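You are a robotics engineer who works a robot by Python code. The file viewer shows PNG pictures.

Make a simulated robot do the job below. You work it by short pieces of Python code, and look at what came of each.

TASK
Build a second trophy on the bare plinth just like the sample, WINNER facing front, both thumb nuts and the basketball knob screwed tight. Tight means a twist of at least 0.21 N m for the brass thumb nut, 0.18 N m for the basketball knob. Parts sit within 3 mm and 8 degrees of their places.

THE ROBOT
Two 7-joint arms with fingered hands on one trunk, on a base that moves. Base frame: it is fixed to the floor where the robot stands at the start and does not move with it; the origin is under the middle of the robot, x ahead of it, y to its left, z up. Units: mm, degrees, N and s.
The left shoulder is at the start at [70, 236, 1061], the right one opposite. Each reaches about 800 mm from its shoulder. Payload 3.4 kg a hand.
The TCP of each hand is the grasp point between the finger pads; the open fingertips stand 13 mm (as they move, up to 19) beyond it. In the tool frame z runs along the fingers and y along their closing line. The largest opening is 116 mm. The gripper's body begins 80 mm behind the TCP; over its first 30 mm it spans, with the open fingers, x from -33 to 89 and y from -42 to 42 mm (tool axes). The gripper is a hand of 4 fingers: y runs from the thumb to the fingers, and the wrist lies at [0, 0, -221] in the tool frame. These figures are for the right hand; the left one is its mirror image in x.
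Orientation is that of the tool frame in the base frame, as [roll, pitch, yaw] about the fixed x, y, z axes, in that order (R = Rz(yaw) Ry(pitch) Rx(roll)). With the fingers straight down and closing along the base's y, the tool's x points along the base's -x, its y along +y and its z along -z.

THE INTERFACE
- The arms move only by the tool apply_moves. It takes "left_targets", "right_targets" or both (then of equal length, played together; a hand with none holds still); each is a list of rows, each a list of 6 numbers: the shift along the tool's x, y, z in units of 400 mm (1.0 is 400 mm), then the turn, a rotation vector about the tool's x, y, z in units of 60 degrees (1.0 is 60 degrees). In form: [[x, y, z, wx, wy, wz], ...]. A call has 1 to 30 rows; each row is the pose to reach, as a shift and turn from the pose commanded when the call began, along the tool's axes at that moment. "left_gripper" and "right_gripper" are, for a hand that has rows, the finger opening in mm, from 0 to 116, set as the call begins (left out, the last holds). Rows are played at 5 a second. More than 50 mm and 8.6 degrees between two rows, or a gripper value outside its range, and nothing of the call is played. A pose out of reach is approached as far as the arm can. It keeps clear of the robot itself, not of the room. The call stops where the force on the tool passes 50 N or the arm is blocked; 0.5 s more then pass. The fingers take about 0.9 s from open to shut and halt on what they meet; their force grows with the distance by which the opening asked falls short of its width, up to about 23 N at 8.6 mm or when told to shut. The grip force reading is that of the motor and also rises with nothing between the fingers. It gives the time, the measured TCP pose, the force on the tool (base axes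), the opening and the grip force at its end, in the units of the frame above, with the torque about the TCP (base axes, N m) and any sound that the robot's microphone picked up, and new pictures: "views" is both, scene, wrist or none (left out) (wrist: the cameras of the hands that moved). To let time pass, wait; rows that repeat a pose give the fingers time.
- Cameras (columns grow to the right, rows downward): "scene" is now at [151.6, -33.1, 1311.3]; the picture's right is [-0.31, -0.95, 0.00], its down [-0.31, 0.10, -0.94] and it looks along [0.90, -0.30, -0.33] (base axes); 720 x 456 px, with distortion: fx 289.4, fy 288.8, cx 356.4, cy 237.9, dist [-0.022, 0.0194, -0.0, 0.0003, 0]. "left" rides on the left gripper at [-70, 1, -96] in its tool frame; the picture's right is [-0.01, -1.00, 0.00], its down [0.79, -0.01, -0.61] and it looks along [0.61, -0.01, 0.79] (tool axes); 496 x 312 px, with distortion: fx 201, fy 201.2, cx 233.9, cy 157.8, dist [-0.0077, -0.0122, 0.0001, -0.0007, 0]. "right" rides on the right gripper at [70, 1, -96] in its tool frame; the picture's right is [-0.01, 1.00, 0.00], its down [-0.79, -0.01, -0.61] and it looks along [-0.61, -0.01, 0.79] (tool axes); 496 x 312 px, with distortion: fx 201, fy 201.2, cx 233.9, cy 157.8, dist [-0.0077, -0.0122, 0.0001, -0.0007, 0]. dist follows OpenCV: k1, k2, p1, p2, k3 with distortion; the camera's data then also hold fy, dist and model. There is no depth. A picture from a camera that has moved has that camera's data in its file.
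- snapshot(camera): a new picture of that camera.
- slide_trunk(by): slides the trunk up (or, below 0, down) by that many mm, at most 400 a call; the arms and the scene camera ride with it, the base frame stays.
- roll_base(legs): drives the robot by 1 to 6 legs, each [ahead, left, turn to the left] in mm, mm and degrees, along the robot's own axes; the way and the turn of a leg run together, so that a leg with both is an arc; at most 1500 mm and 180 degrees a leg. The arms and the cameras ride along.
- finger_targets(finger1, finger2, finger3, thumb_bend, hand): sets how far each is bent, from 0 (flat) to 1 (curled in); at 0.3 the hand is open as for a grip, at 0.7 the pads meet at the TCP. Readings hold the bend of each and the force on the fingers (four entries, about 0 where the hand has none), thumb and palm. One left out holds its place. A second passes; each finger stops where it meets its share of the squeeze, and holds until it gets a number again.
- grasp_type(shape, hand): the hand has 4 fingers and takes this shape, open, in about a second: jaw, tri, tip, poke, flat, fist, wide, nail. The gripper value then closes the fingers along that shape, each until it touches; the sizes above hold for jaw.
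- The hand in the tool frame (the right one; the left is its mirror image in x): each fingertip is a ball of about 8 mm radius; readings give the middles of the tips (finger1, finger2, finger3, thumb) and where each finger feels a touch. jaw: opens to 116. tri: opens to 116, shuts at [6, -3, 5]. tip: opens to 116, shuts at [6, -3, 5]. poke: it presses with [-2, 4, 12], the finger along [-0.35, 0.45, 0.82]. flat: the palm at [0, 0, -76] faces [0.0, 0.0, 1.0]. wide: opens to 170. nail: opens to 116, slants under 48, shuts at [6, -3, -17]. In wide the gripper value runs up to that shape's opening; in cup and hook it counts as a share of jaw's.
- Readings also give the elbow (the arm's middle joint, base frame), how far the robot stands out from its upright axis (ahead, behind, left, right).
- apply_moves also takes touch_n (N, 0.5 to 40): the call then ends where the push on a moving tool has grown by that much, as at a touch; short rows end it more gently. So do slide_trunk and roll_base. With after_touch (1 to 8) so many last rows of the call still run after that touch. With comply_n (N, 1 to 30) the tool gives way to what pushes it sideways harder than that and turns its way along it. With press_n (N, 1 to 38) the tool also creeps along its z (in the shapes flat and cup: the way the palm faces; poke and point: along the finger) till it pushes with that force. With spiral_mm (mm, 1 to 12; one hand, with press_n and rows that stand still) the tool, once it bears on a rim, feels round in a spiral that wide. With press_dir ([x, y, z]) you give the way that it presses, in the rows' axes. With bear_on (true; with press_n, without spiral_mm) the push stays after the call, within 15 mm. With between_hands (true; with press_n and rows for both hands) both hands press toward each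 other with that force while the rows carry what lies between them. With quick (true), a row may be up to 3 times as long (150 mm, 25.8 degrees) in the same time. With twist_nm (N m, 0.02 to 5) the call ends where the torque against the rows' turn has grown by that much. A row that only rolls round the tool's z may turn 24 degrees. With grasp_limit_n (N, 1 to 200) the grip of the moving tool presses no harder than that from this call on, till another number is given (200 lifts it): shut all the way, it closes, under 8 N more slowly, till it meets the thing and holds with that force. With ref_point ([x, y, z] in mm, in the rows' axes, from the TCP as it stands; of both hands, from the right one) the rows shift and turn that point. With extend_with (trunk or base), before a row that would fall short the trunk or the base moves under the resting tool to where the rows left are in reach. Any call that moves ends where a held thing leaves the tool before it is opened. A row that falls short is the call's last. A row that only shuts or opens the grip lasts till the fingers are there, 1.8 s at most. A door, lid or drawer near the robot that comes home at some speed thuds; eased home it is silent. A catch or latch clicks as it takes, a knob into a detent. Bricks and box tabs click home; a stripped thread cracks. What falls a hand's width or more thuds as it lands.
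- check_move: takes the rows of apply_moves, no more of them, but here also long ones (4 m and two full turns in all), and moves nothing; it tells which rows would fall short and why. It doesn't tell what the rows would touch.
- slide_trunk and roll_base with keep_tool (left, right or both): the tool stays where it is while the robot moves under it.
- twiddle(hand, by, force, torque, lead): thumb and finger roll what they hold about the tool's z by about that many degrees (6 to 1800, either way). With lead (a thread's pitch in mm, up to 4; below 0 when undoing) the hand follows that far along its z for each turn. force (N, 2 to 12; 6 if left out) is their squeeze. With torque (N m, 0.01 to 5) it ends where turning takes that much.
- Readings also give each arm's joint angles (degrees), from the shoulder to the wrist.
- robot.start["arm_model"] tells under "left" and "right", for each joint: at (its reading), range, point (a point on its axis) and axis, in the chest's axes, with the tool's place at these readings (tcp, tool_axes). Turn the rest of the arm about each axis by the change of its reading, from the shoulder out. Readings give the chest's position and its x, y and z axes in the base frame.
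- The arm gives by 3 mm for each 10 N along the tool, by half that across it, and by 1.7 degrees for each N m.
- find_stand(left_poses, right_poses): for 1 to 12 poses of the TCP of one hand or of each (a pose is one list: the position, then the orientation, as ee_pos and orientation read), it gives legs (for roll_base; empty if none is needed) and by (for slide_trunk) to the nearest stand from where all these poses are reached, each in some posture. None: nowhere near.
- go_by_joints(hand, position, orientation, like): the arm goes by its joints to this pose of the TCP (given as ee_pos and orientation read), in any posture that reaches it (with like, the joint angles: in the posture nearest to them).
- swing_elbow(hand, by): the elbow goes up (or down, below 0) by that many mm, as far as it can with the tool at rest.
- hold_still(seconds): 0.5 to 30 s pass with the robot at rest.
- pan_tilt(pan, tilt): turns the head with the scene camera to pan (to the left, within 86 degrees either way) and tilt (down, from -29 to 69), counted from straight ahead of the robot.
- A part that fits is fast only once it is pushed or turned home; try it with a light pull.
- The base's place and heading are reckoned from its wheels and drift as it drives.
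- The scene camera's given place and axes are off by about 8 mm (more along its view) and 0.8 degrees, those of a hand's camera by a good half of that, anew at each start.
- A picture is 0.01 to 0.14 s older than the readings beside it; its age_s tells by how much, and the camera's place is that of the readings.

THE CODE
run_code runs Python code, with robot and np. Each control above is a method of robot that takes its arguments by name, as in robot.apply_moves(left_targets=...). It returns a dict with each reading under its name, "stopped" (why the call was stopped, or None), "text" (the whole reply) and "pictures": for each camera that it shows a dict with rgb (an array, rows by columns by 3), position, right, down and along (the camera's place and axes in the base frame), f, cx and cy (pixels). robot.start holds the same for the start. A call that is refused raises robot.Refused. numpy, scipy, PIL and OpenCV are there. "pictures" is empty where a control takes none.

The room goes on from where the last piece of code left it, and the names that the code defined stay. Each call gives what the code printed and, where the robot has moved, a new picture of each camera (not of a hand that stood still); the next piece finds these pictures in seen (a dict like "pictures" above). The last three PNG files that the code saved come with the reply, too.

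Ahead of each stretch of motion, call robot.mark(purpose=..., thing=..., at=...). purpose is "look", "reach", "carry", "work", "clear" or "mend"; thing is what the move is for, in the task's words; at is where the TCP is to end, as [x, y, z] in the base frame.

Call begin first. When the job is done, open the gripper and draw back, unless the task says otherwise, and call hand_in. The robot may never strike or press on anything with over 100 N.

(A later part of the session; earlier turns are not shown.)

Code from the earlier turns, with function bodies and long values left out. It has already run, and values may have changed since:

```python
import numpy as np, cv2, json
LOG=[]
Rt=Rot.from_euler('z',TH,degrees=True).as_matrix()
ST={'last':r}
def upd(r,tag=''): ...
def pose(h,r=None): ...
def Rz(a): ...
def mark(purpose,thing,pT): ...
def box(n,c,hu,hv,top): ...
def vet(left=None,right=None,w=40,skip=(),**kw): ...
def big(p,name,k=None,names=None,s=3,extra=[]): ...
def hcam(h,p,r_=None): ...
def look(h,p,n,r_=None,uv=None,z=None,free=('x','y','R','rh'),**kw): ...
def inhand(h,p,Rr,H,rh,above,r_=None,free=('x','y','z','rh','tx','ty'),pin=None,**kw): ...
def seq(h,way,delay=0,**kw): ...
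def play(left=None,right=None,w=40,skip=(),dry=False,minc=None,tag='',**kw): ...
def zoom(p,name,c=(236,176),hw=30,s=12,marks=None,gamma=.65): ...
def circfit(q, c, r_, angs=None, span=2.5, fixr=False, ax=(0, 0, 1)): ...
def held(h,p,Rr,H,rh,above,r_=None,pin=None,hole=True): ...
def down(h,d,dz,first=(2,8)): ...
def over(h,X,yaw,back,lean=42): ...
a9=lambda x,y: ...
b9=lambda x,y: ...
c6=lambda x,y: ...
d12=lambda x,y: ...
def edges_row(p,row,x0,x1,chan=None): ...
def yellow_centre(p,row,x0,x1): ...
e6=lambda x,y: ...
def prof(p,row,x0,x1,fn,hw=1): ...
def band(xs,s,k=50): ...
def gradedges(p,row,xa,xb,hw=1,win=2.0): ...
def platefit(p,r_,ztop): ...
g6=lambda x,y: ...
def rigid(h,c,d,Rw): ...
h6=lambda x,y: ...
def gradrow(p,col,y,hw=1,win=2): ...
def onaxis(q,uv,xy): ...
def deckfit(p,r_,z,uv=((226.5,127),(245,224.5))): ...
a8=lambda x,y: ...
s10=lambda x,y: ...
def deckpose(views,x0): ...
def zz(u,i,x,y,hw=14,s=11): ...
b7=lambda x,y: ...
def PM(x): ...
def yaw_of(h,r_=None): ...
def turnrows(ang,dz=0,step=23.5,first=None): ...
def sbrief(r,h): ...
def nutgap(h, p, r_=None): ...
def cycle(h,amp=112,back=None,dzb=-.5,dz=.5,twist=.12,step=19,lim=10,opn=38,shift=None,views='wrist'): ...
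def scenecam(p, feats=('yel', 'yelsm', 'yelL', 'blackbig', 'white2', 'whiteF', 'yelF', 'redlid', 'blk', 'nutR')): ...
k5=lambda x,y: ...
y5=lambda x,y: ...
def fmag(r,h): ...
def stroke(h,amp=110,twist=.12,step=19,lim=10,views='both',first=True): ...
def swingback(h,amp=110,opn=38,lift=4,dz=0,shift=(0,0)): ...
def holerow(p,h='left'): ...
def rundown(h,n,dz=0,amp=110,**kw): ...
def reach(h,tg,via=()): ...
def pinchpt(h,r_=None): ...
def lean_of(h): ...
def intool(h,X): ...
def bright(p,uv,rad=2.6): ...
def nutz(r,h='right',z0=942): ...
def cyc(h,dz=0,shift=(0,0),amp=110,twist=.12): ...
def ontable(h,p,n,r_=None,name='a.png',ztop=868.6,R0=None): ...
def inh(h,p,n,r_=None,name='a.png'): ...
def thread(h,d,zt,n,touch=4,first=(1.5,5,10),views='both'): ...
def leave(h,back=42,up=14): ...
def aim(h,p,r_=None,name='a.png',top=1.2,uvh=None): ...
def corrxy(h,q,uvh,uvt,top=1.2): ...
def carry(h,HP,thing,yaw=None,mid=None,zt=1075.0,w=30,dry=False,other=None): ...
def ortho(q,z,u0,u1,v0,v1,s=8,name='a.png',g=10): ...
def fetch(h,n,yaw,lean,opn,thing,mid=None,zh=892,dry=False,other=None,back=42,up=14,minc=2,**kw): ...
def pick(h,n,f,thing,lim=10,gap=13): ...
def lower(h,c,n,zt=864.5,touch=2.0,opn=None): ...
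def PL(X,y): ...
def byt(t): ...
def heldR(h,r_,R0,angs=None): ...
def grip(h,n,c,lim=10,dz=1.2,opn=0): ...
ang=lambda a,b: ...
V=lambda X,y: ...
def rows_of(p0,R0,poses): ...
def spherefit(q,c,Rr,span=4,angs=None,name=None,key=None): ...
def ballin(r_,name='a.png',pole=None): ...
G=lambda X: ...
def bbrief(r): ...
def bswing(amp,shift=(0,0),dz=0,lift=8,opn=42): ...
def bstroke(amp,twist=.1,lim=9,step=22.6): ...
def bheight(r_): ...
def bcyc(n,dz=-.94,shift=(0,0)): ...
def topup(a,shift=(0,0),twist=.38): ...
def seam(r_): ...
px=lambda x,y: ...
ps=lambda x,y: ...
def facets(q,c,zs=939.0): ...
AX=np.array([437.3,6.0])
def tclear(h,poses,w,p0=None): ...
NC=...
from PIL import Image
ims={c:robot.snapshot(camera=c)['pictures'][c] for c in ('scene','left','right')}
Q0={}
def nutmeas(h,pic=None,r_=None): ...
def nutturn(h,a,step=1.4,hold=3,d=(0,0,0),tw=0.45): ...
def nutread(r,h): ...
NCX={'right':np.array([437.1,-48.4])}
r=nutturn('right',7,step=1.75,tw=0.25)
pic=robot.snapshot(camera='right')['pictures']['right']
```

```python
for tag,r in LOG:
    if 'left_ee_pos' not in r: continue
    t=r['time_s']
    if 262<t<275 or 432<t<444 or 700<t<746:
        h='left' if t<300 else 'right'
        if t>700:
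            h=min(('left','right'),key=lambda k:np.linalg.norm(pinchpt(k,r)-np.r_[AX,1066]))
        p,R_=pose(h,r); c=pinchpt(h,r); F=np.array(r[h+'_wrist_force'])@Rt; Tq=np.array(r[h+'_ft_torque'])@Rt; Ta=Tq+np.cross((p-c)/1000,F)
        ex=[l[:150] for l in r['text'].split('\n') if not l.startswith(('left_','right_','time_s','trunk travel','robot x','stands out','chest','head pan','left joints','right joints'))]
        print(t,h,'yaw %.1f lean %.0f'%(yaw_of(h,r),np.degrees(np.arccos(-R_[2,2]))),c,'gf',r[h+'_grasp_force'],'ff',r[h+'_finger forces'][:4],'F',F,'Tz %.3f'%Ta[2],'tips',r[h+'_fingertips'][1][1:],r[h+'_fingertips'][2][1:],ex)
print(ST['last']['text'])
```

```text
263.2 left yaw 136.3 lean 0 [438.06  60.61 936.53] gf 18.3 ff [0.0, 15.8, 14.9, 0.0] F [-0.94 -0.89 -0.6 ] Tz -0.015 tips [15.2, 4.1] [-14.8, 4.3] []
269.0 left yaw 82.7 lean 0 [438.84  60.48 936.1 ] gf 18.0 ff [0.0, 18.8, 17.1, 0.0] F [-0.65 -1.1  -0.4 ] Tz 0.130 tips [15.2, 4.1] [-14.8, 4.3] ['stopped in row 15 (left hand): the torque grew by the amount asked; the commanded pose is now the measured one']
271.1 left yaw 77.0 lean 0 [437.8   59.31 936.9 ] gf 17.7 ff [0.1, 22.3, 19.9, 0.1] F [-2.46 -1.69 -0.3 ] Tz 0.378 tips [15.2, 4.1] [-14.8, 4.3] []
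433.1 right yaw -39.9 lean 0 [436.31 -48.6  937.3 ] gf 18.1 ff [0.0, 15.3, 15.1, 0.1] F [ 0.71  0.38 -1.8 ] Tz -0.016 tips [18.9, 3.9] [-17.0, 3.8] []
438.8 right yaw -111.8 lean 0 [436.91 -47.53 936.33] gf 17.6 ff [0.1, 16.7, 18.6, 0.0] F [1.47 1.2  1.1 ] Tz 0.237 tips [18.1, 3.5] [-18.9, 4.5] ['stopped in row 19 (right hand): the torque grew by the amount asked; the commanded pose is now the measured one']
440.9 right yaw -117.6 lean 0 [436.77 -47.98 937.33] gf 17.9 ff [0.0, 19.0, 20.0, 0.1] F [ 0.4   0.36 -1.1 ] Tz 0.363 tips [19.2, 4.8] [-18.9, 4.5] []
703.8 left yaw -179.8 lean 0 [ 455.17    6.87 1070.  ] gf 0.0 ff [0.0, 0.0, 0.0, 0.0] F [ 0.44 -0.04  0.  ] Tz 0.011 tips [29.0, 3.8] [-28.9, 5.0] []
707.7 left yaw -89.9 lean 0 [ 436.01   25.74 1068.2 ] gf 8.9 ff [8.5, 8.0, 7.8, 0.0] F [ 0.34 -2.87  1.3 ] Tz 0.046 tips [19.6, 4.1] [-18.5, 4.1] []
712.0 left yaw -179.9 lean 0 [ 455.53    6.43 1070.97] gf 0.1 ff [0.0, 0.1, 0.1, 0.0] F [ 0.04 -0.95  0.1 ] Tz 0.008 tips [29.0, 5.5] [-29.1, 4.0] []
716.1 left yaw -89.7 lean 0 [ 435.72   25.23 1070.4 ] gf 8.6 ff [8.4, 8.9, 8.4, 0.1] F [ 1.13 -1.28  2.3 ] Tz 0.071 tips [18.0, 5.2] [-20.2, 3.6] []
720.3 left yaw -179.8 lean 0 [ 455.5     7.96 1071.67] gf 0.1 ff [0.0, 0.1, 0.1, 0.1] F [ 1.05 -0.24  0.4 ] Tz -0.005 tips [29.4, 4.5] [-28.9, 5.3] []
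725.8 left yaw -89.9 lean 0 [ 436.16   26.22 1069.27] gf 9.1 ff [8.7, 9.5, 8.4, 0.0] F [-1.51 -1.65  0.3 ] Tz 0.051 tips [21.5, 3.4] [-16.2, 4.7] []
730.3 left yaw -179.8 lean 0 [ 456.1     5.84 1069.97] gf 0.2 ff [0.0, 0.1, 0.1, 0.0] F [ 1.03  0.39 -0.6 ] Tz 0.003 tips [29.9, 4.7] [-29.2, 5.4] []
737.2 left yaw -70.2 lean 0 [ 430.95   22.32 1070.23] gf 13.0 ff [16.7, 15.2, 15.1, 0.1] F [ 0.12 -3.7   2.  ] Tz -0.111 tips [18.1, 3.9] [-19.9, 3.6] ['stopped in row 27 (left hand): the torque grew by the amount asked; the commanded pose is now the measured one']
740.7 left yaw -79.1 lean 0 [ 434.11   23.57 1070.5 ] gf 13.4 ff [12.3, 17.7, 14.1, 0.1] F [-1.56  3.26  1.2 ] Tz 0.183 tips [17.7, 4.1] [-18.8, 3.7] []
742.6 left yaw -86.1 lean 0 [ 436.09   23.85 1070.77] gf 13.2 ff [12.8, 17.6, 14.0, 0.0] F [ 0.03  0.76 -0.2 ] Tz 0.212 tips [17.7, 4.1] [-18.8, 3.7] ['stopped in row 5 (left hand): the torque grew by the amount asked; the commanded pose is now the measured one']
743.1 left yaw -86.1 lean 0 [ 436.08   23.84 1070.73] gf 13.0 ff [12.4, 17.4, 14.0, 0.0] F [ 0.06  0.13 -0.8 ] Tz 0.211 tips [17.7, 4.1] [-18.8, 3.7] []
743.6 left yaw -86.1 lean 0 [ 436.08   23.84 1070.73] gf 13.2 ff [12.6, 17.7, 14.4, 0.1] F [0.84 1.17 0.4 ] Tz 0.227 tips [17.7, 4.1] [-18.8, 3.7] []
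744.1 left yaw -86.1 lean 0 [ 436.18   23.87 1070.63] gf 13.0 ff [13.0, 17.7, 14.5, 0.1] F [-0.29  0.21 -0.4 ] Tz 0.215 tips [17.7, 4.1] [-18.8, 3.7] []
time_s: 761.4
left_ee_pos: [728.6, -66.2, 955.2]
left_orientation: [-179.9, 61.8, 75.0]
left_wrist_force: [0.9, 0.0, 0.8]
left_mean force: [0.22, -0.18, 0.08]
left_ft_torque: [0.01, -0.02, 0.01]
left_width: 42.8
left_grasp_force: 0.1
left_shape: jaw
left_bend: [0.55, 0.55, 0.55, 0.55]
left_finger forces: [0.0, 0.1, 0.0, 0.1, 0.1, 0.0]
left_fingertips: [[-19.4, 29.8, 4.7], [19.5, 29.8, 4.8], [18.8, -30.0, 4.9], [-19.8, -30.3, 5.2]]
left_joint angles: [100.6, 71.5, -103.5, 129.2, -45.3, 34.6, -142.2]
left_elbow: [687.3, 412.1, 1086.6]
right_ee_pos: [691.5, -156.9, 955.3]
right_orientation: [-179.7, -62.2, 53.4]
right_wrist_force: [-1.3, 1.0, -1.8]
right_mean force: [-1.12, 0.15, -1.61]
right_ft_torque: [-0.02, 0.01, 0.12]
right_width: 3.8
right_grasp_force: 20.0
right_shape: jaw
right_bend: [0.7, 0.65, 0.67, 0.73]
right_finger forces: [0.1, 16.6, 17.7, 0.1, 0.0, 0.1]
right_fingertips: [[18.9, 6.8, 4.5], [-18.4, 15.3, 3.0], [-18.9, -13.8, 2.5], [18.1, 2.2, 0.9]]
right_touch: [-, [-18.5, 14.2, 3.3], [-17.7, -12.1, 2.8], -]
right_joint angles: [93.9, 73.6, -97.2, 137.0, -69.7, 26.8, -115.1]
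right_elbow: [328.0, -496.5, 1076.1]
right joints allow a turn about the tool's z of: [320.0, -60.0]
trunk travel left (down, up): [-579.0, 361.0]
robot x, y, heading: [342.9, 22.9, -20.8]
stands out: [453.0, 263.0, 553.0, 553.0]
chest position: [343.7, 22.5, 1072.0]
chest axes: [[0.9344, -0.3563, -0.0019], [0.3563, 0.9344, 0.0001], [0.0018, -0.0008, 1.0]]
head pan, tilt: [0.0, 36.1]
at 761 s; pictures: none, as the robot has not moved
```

```python
for tag,r in LOG:
    if 'left_ee_pos' not in r: continue
    for h in ('left','right'):
        pn=pinchpt(h,r)
        if np.linalg.norm(pn[:2]-NC[h][:2])<25 and 925<pn[2]<945 and r[h+'_grasp_force']>3 and r['time_s']>100:
            tp=r[h+'_fingertips']; to=r.get(h+'_touch') or [None]*4
            print(r['time_s'],h,r[h+'_shape'],'z %.1f'%pn[2],'ff',r[h+'_finger forces'][1:3],'half gap %.1f'%((tp[1][1]-tp[2][1])/2),'touch half %.1f z %.1f'%((to[1][1]-to[2][1])/2,(to[1][2]+to[2][2])/2) if to[1] and to[2] else None)
pic=robot.snapshot(camera='scene')['pictures']['scene']
Image.fromarray(pic['rgb'][310:390,360:440]).resize((960,960),Image.LANCZOS).save('/tmp/s.png')
```

```text
111.2 left jaw z 943.4 ff [20.4, 18.9] half gap 15.8 touch half 12.4 z 2.8
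114.5 left jaw z 940.1 ff [20.6, 20.7] half gap 15.8 touch half 13.1 z 3.0
122.3 left jaw z 936.4 ff [7.2, 9.7] half gap 18.4 touch half 14.0 z 4.0
131.5 left jaw z 939.2 ff [10.3, 8.1] half gap 17.6 touch half 18.1 z 8.2
134.1 left jaw z 933.5 ff [6.4, 6.6] half gap 15.6 touch half 15.6 z 7.6
144.6 left jaw z 938.2 ff [10.5, 7.7] half gap 18.1 touch half 13.4 z 4.5
156.4 left jaw z 937.6 ff [11.4, 8.7] half gap 17.8 touch half 12.5 z 4.0
166.3 left jaw z 937.7 ff [10.3, 7.1] half gap 19.2 touch half 13.9 z 4.3
176.3 left jaw z 936.4 ff [8.9, 7.9] half gap 18.3 touch half 12.7 z 4.1
188.3 left jaw z 937.7 ff [10.0, 7.8] half gap 18.6 touch half 12.4 z 3.9
195.6 left jaw z 937.4 ff [9.9, 8.5] half gap 18.1 touch half 13.5 z 4.3
202.4 left jaw z 937.8 ff [9.6, 7.5] half gap 18.0 touch half 13.2 z 4.2
212.3 left jaw z 935.9 ff [11.0, 7.5] half gap 18.5 touch half 13.9 z 4.5
218.0 left jaw z 936.0 ff [9.7, 9.2] half gap 19.8 touch half 17.8 z 9.6
228.6 left jaw z 938.3 ff [8.9, 8.5] half gap 17.5 touch half 13.2 z 4.0
238.4 left jaw z 936.6 ff [6.9, 8.0] half gap 18.7 touch half 12.8 z 4.2
245.6 left jaw z 938.4 ff [8.1, 8.0] half gap 18.6 touch half 13.8 z 3.8
255.8 left jaw z 937.8 ff [10.0, 8.4] half gap 18.4 touch half 12.7 z 4.0
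263.2 left jaw z 936.5 ff [15.8, 14.9] half gap 15.0 touch half 13.0 z 4.1
269.0 left jaw z 936.1 ff [18.8, 17.1] half gap 15.0 touch half 13.6 z 3.5
271.1 left jaw z 936.9 ff [22.3, 19.9] half gap 15.0 touch half 13.4 z 4.2
293.8 right jaw z 941.5 ff [11.4, 11.8] half gap 19.1 touch half 12.9 z 4.5
309.3 right jaw z 939.1 ff [8.9, 10.5] half gap 18.8 touch half 12.8 z 4.4
316.2 right jaw z 937.4 ff [8.1, 9.5] half gap 18.5 touch half 13.0 z 4.5
326.1 right jaw z 937.4 ff [7.5, 9.6] half gap 18.8 touch half 14.1 z 3.9
336.1 right jaw z 938.9 ff [8.2, 10.7] half gap 17.8 touch half 12.9 z 4.8
345.9 right jaw z 938.1 ff [7.3, 7.8] half gap 19.2 touch half 14.1 z 4.2
355.7 right jaw z 938.6 ff [8.3, 9.0] half gap 19.1 touch half 13.2 z 4.5
362.3 right jaw z 937.9 ff [8.3, 7.6] half gap 18.0 touch half 13.1 z 4.3
372.1 right jaw z 937.3 ff [7.7, 8.8] half gap 19.1 touch half 14.3 z 4.1
379.2 right jaw z 938.6 ff [7.4, 9.1] half gap 18.3 touch half 12.7 z 4.1
389.3 right jaw z 938.0 ff [7.3, 9.2] half gap 19.1 touch half 12.8 z 4.4
399.1 right jaw z 938.3 ff [7.7, 9.9] half gap 18.9 touch half 13.4 z 4.7
408.0 right jaw z 937.5 ff [8.3, 8.5] half gap 18.2 touch half 13.5 z 4.0
417.8 right jaw z 938.1 ff [6.5, 7.7] half gap 20.1 touch half 13.7 z 3.1
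424.9 right jaw z 936.4 ff [9.2, 10.2] half gap 18.9 touch half 12.7 z 4.5
433.1 right jaw z 937.3 ff [15.3, 15.1] half gap 17.9 touch half 12.9 z 3.8
438.8 right jaw z 936.3 ff [16.7, 18.6] half gap 18.5 touch half 13.6 z 3.8
440.9 right jaw z 937.3 ff [19.0, 20.0] half gap 19.0 touch half 13.2 z 3.8
755.7 right jaw z 936.5 ff [17.4, 17.3] half gap 18.6 touch half 13.5 z 5.0
757.4 right jaw z 936.3 ff [15.4, 16.4] half gap 14.1 touch half 12.8 z 2.8
758.9 right jaw z 935.9 ff [16.2, 17.3] half gap 15.2 touch half 13.4 z 2.9
759.4 right jaw z 935.9 ff [16.1, 17.3] half gap 15.2 touch half 13.1 z 2.6
759.9 right jaw z 935.9 ff [16.2, 17.2] half gap 15.2 touch half 13.4 z 3.3
761.4 right jaw z 936.2 ff [16.6, 17.7] half gap 14.6 touch half 13.1 z 3.0
at 761 s; pictures: s.png
```

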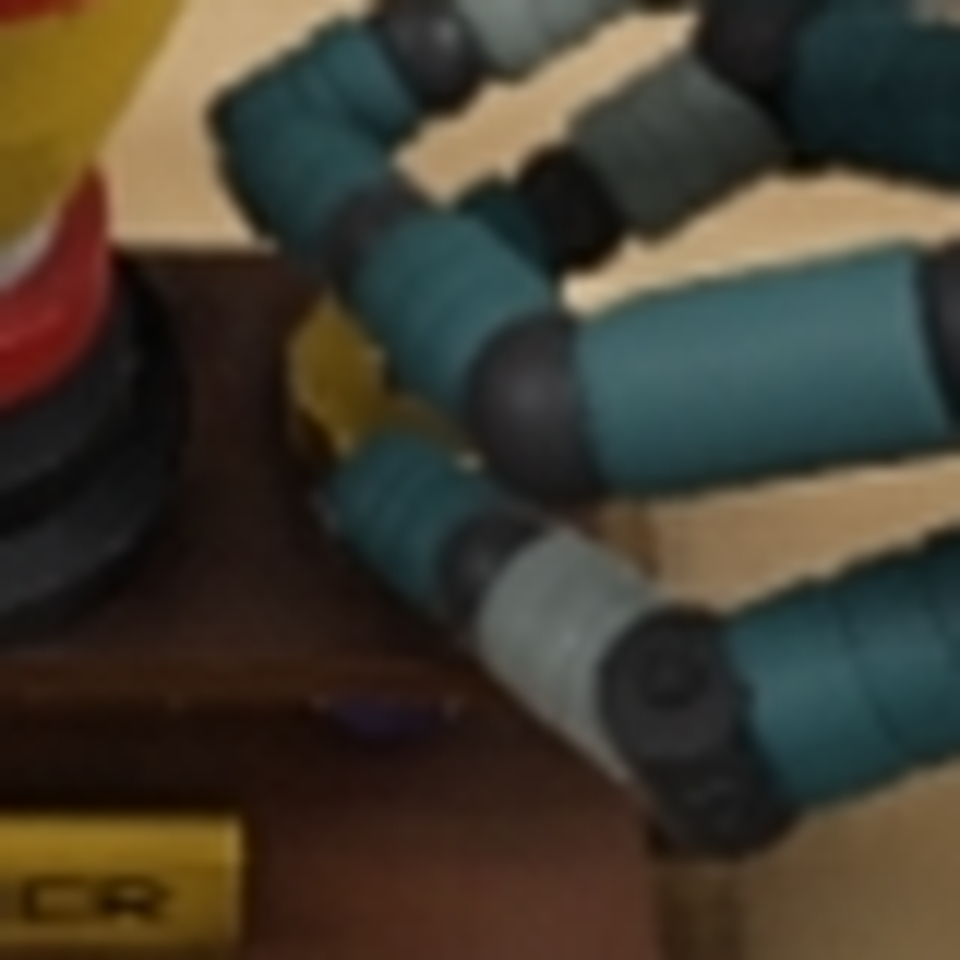

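```python
r=nutturn('right',5,step=2.5,hold=2,tw=0.17)
if r:
    nutmeas('right'); print(r['right_joint angles'])
    pic=robot.snapshot(camera='right')['pictures']['right']
    Image.fromarray(pic['rgb'][120:230,180:290]).resize((800,800),Image.LANCZOS).save('/tmp/h.png')
```

```text
{'handles': (32.3, 1, [72.0, 0.0, -100.0]), 'ball': (59.2, 1, [72.0, 0.0, -100.0]), 'discs': (6.7, 1, [19.0, -8.0, 5.0])}
every row is in reach
t 762.6 yaw 69.3 pinch [435.37 -49.45 935.37] F [ 0.17 -1.01  2.3 ] Ta [-0.025, 0.001, 0.038] ff [0.1, 0.1, 0.1, 0.0, 0.0, 0.0] tips [[-19.1, 14.8, 3.8], [-18.9, -13.8, 2.5]] touch None stop None
[]
right c [436.22 -47.81 939.  ] r 13.88 best n 12 phase12 7.5 amp 0.135 pinch [435.37 -49.45 935.37]
[98.5, 74.5, -102.4, 140.8, -85.8, 23.7, -97.0]
at 763 s; pictures: scene, right, h.png
```

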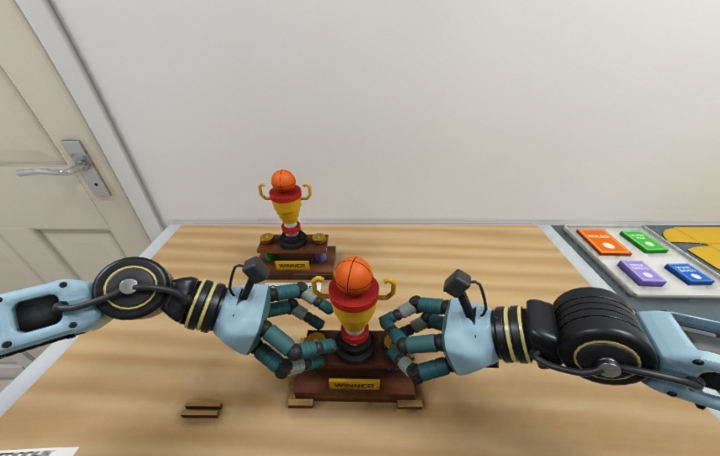

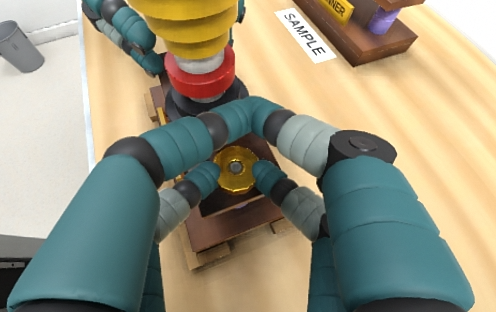

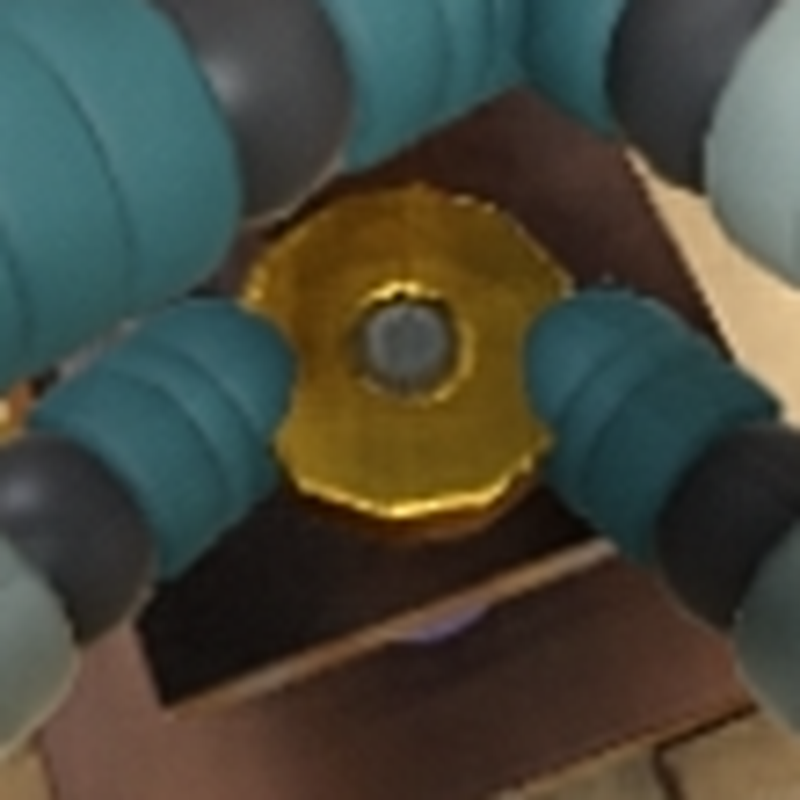

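```python
print(r['text'])
for i in range(2):
    r=upd(robot.hold_still(seconds=0.5),'renut'); nutread(r,'right'); print(r['right_grasp_force'],r['right_bend'],r['right_fingertips'])
nutmeas('right')
pic=robot.snapshot(camera='right')['pictures']['right']
Image.fromarray(pic['rgb'][120:230,180:290]).resize((800,800),Image.LANCZOS).save('/tmp/h.png')
pic=robot.snapshot(camera='scene')['pictures']['scene']
Image.fromarray(pic['rgb'][300:420,280:440]).resize((1280,960),Image.LANCZOS).save('/tmp/s.png')
```

```text
time_s: 762.6
left_ee_pos: [728.5, -66.3, 955.1]
left_orientation: [180.0, 61.8, 75.1]
left_wrist_force: [0.1, 0.1, 0.1]
left_mean force: [-0.25, 0.09, 0.35]
left_ft_torque: [-0.02, -0.02, 0.01]
left_width: 42.8
left_grasp_force: 0.1
left_shape: jaw
left_bend: [0.55, 0.55, 0.55, 0.55]
left_finger forces: [0.1, 0.0, 0.0, 0.0, 0.1, 0.0]
left_fingertips: [[-19.4, 29.8, 4.7], [19.5, 29.8, 4.8], [18.8, -30.0, 4.9], [-19.8, -30.3, 5.2]]
left_joint angles: [100.3, 71.4, -103.6, 129.2, -45.4, 34.4, -142.5]
left_elbow: [689.0, 415.3, 1088.1]
right_ee_pos: [690.5, -157.9, 954.5]
right_orientation: [179.7, -62.1, 48.5]
right_wrist_force: [-0.2, -1.0, 2.3]
right_mean force: [-0.97, -0.78, 2.21]
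right_ft_torque: [-0.05, 0.02, 0.04]
right_width: 3.8
right_grasp_force: 19.9
right_shape: jaw
right_bend: [0.7, 0.66, 0.66, 0.73]
right_finger forces: [0.1, 0.1, 0.1, 0.0, 0.0, 0.0]
right_fingertips: [[19.0, 7.8, 5.6], [-19.1, 14.8, 3.8], [-18.9, -13.8, 2.5], [19.0, 3.3, 0.8]]
right_joint angles: [98.5, 74.5, -102.4, 140.8, -85.8, 23.7, -97.0]
right_elbow: [322.5, -497.9, 1082.1]
right joints allow a turn about the tool's z of: [270.0, -70.0]
trunk travel left (down, up): [-579.0, 361.0]
robot x, y, heading: [342.9, 22.9, -20.8]
stands out: [453.0, 263.0, 553.0, 555.0]
chest position: [344.5, 23.5, 1073.1]
chest axes: [[0.9344, -0.3563, -0.0017], [0.3563, 0.9344, 0.0001], [0.0016, -0.0007, 1.0]]
head pan, tilt: [0.0, 36.1]
t 763.6 yaw 69.3 pinch [435.27 -49.48 935.37] F [-0.73 -1.46  3.4 ] Ta [-0.003, -0.069, 0.041] ff [0.0, 0.0, 0.1, 0.1, 0.0, 0.0] tips [[-19.4, 15.8, 3.1], [-18.9, -13.8, 2.5]] touch None stop None
[]
20.1 [0.69, 0.66, 0.66, 0.74] [[19.2, 9.2, 4.7], [-19.4, 15.8, 3.1], [-18.9, -13.8, 2.5], [19.0, 3.3, 0.8]]
t 764.1 yaw 69.3 pinch [435.27 -49.48 935.27] F [-1.95 -4.7   5.1 ] Ta [0.063, -0.171, 0.091] ff [0.0, 15.5, 14.7, 0.0, 0.1, 0.0] tips [[-19.2, 14.7, 4.1], [-18.5, -14.1, 3.1]] touch [None, [-18.5, 13.1, 3.2], [-19.3, -13.3, 3.8], None] stop None
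[]
19.9 [0.69, 0.65, 0.66, 0.74] [[19.2, 9.2, 4.7], [-19.2, 14.7, 4.1], [-18.5, -14.1, 3.1], [19.0, 3.3, 0.8]]
right c [436.3  -48.05 939.  ] r 13.88 best n 10 phase12 7.7 amp 0.081 pinch [435.27 -49.48 935.27]
at 765 s; pictures: scene, h.png, s.png
```

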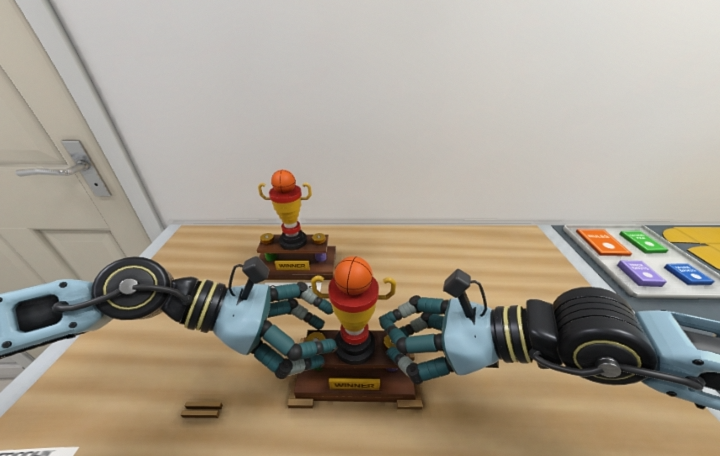

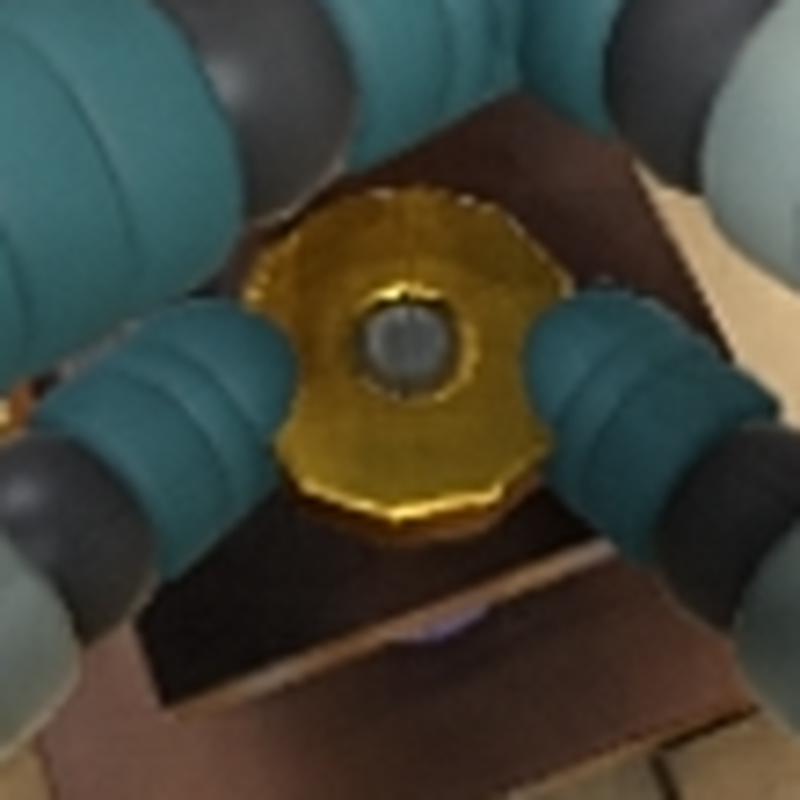

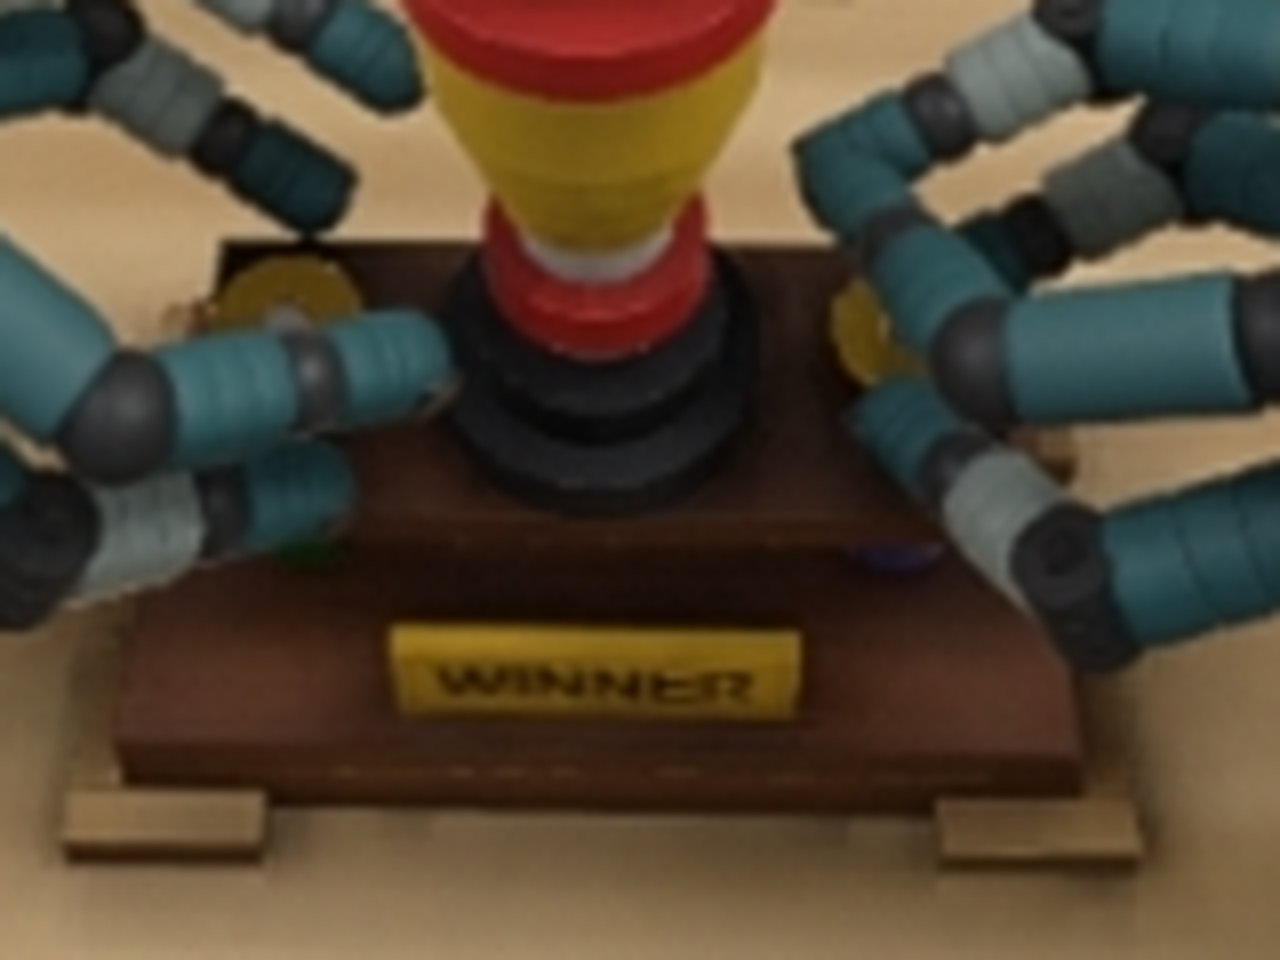

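```python
h='right'; p,R_=pose(h)
S=[(p,R_),(p,R_),(p+[0,0,1.5],R_),(p+[0,0,3],R_)]
print(tclear(h,S,38))
mark('clear','brass thumb nut',S[-1][0])
r=upd(robot.apply_moves(right_targets=rows_of(p,R_,S),right_gripper=38,views='wrist'),'renut'); nutread(r,h)
for i in range(3): q,f=nutmeas('right')
nutmeas('left')
Image.fromarray(q['rgb'][110:240,170:300]).resize((910,910),Image.LANCZOS).save('/tmp/h.png')
```

```text
{'handles': (33.5, 1, [72.0, 0.0, -100.0]), 'ball': (60.3, 3, [72.0, 0.0, -100.0]), 'discs': (7.8, 2, [19.0, -27.0, 5.0])}
t 766.9 yaw 69.1 pinch [436.18 -48.38 936.38] F [ 0.74  1.14 -0.6 ] Ta [-0.022, 0.037, -0.001] ff [0.1, 0.1, 0.0, 0.0, 0.1, 0.0] tips [[-18.3, 27.0, 5.6], [-18.2, -26.7, 4.7]] touch None stop None
[]
right c [437.2  -47.48 939.  ] r 13.64 best n 12 phase12 3.1 amp 0.138 pinch [436.18 -48.38 936.38]
right c [437.21 -47.49 939.  ] r 13.63 best n 12 phase12 3.0 amp 0.141 pinch [436.18 -48.38 936.38]
right c [437.21 -47.49 939.  ] r 13.63 best n 12 phase12 3.1 amp 0.139 pinch [436.18 -48.38 936.38]
left c [438.42  61.26 939.  ] r 13.88 best n 12 phase12 20.2 amp 0.165 pinch [439.26  58.64 936.1 ]
at 767 s; pictures: scene, right, h.png
```

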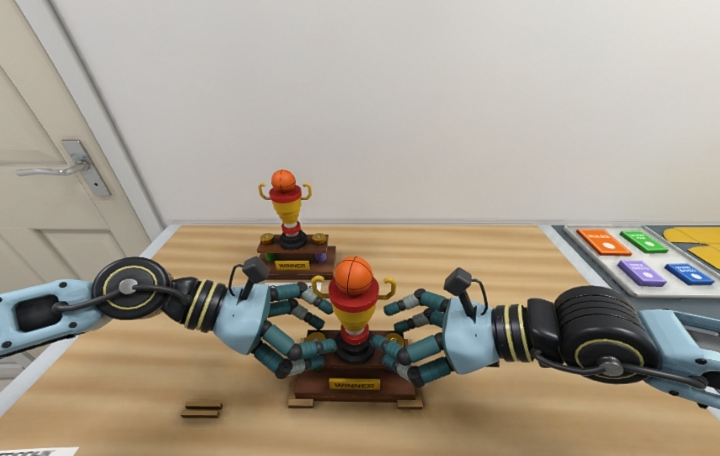

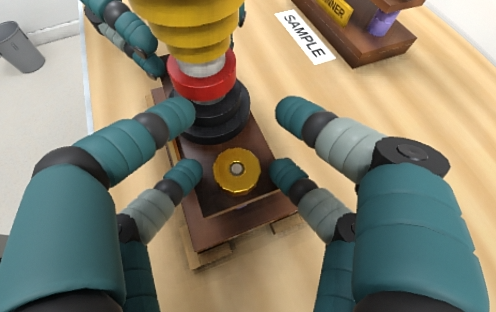

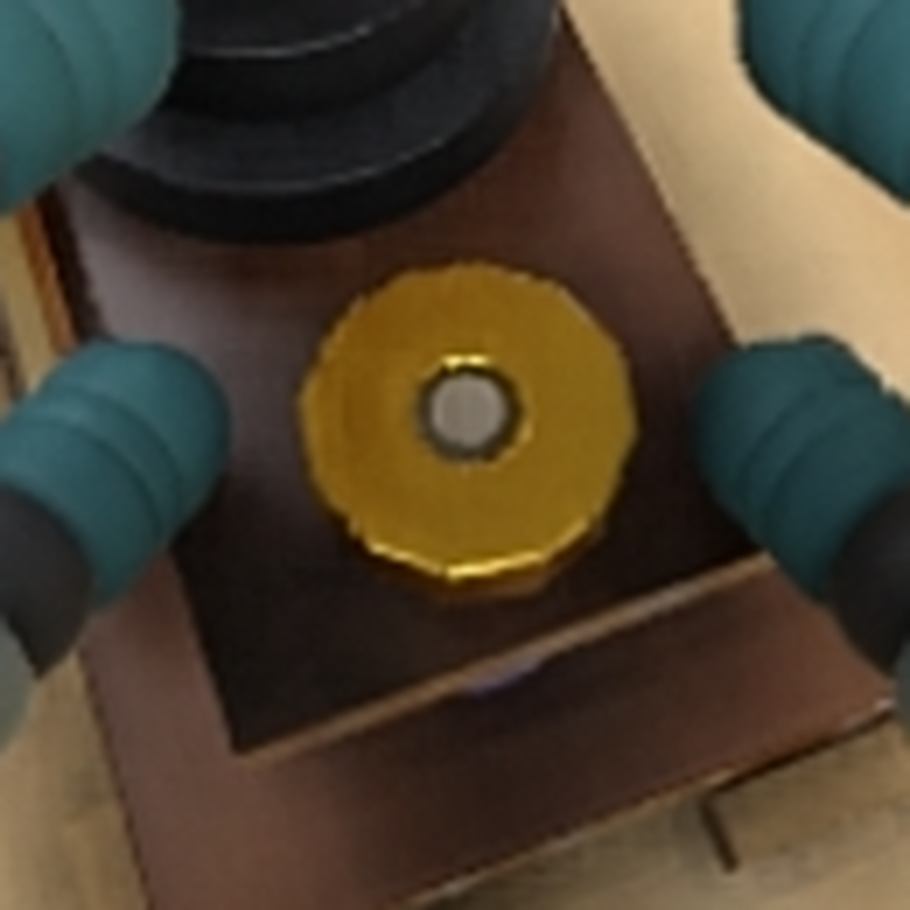

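```python
pl=robot.snapshot(camera='left')['pictures']['left']; QL1=hcam('left',pl)
W=Image.new('RGB',(1800,1000))
W.paste(Image.fromarray(Q0['left'][0]['rgb'][60:260,148:328]).resize((900,1000),Image.LANCZOS),(0,0))
W.paste(Image.fromarray(pl['rgb'][60:260,148:328]).resize((900,1000),Image.LANCZOS),(900,0)); W.save('/tmp/h.png')
ps=robot.snapshot(camera='scene')['pictures']['scene']
W=Image.new('RGB',(1800,1200))
W.paste(Image.fromarray(ims['scene']['rgb'][245:325,295:415]).resize((900,600),Image.LANCZOS),(0,0))
W.paste(Image.fromarray(ps['rgb'][245:325,295:415]).resize((900,600),Image.LANCZOS),(900,0))
W.paste(Image.fromarray(ims['scene']['rgb'][320:420,280:430]).resize((900,600),Image.LANCZOS),(0,600))
W.paste(Image.fromarray(ps['rgb'][320:420,280:430]).resize((900,600),Image.LANCZOS),(900,600)); W.save('/tmp/s.png')
```

```text
at 767 s; pictures: h.png, s.png
```

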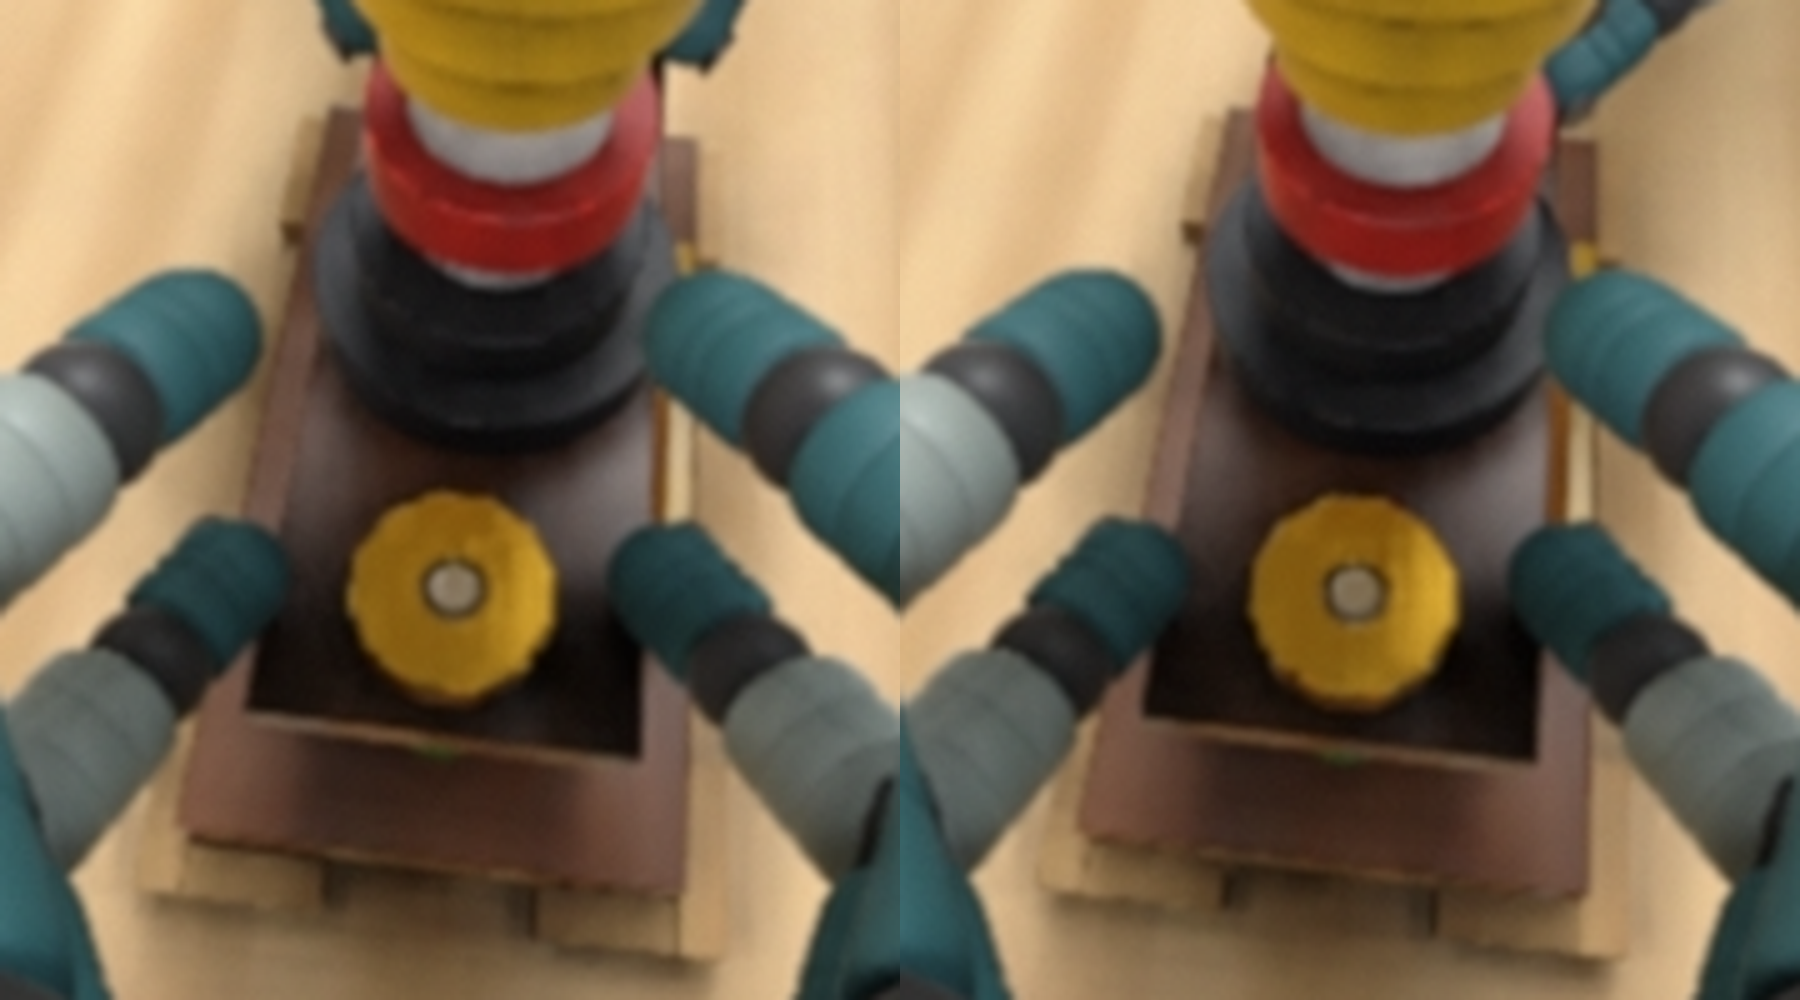

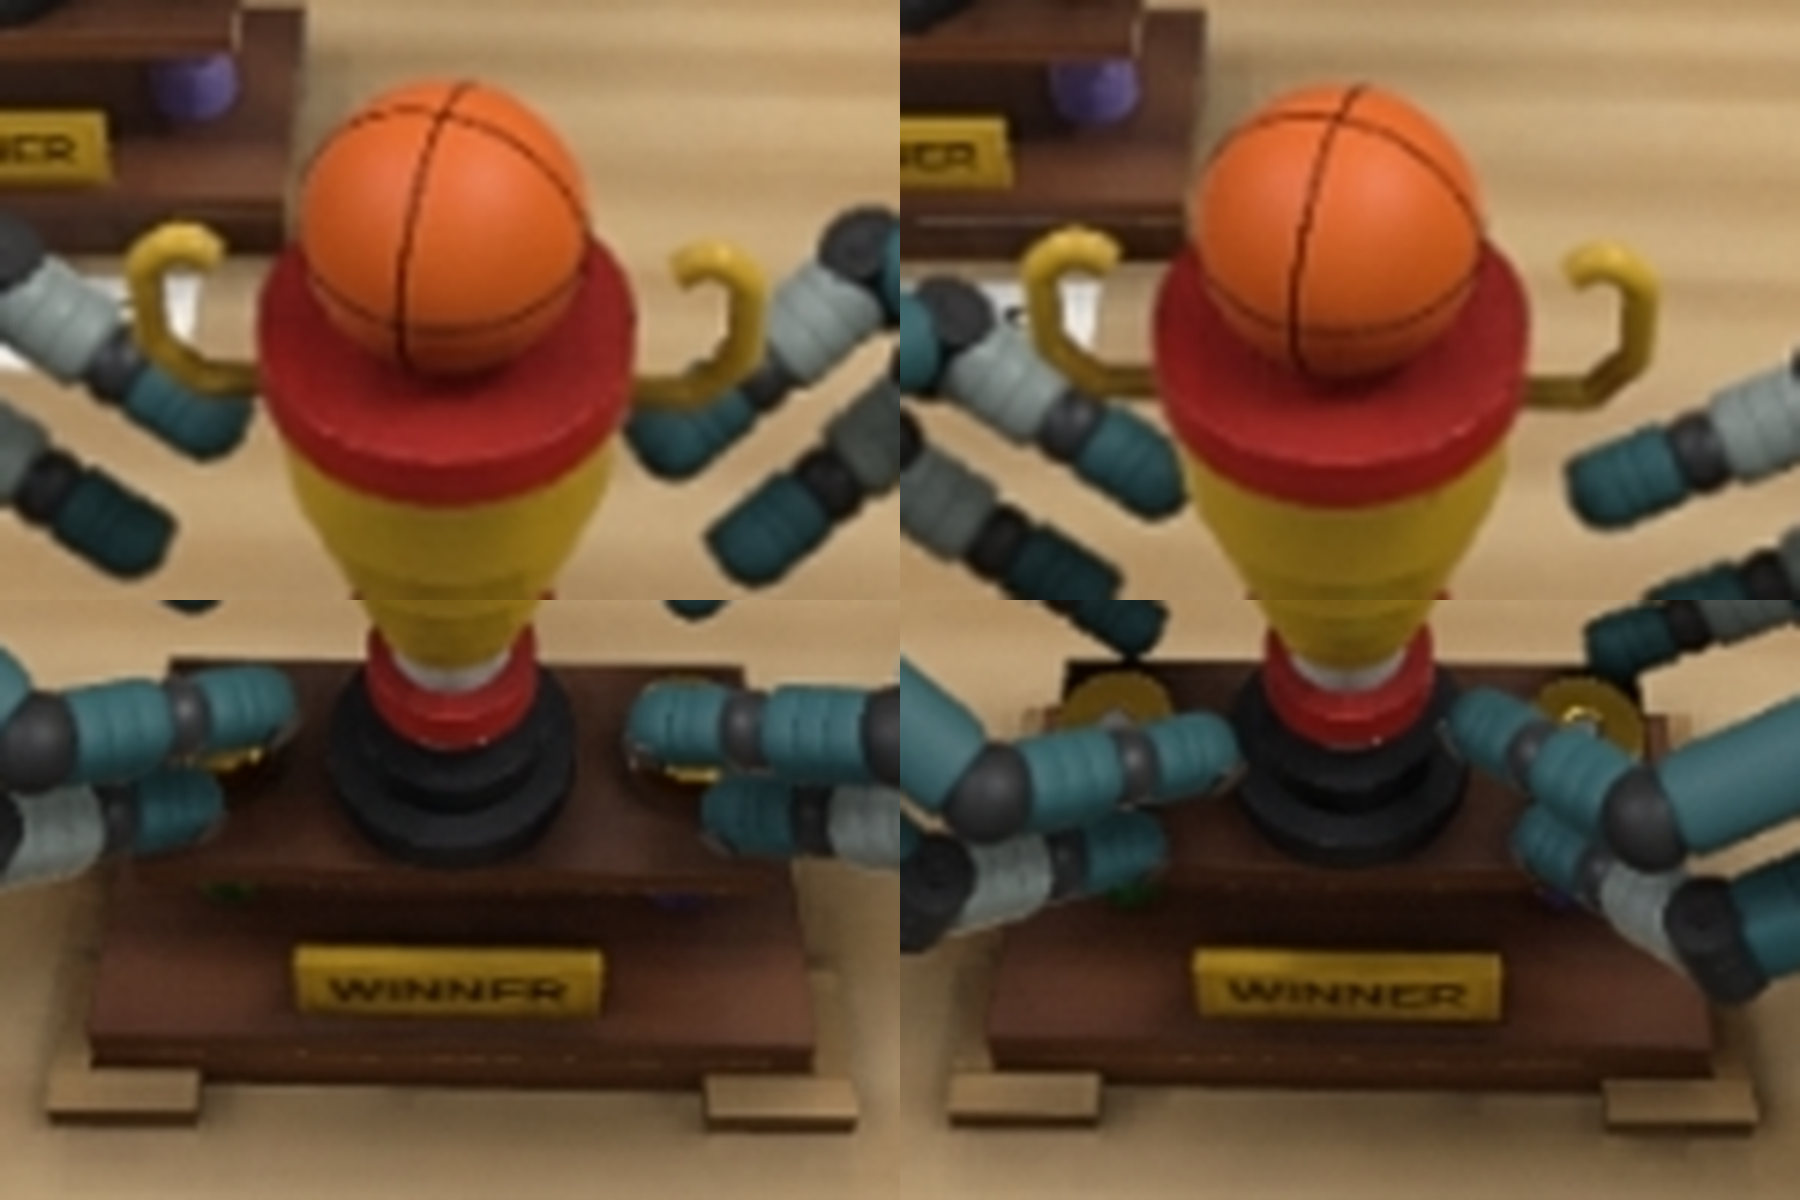

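```python
h='left'; NCX['left']=np.array([438.5,61.0]); NCX['right']=np.array([437.0,-47.7])
c=pinchpt(h); d=np.r_[NCX[h],936.5]-c
S=[rigid(h,c,d*k,Rz(11*k)) for k in (.3,.7,1)]
print(tclear(h,S,42))
T=[(np.r_[NCX[h],936.5]+Rz(-a)@(S[-1][0]-np.r_[NCX[h],936.5]),Rz(-a)@S[-1][1]) for a in (8,16,22,26,30,34)]
print(tclear(h,T,0,S[-1]))
print(robot.check_move(left_targets=rows_of(*pose(h),S+T))['text'][:900])
```

```text
{'handles': (29.9, 0, [-72.0, 0.0, -100.0]), 'ball': (57.9, 0, [-72.0, 0.0, -100.0]), 'discs': (8.0, 2, [-19.0, -29.0, 5.0])}
{'handles': (31.8, 0, [-72.0, 0.0, -100.0]), 'ball': (59.3, 5, [-72.0, 0.0, -100.0]), 'discs': (7.4, 5, [-19.0, 8.0, 5.0])}
every row is in reach
left fingertips at the last pose, as now bent (base frame): [[742.0, -92.0, 971.0], [753.0, -78.0, 937.0], [705.0, -41.0, 937.0], [694.0, -55.0, 971.0]]
at 767 s; pictures: scene
```

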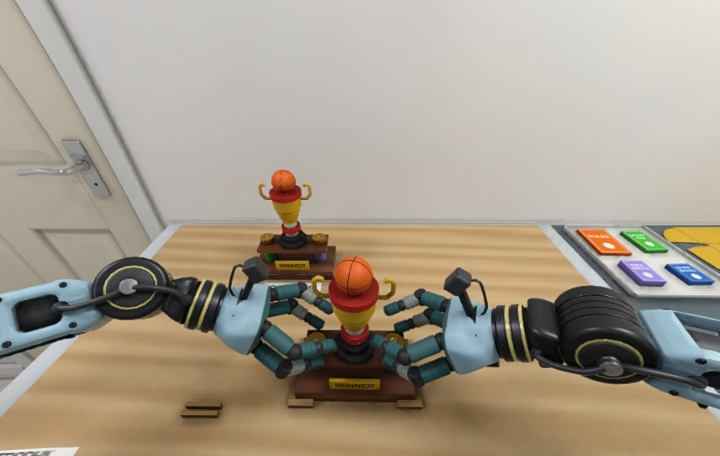

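```python
h='left'; p,R_=pose(h); d=np.r_[NCX[h],936.5]-pinchpt(h)
S=[(p+d,R_)]*8
mark('mend','brass thumb nut',S[-1][0])
r=upd(robot.apply_moves(left_targets=rows_of(p,R_,S),left_gripper=0,grasp_limit_n=12.5,views='wrist'),'renut'); nutread(r,h); print(r['left_grasp_force'])
q,f=nutmeas('left'); nutmeas('right')
Image.fromarray(q['rgb'][120:230,180:290]).resize((800,800),Image.LANCZOS).save('/tmp/h.png')
```

```text
t 769.1 yaw -84.0 pinch [437.58  61.1  937.4 ] F [-0.41  0.81 -0.3 ] Ta [-0.005, -0.004, 0.009] ff [0.0, 2.8, 2.8, 0.0, 0.0, 0.0] tips [[19.2, 18.2, 5.6], [19.8, -19.2, 5.1]] touch [None, [17.4, 13.4, 5.0], [19.1, -13.4, 4.4], None] stop None
[]
10.1
left c [438.1   60.99 939.  ] r 14.08 best n 13 phase12 18.8 amp 0.034 pinch [437.58  61.1  937.4 ]
right c [437.18 -47.55 939.  ] r 13.60 best n 12 phase12 3.1 amp 0.151 pinch [436.26 -48.57 936.58]
at 769 s; pictures: scene, left, h.png
```

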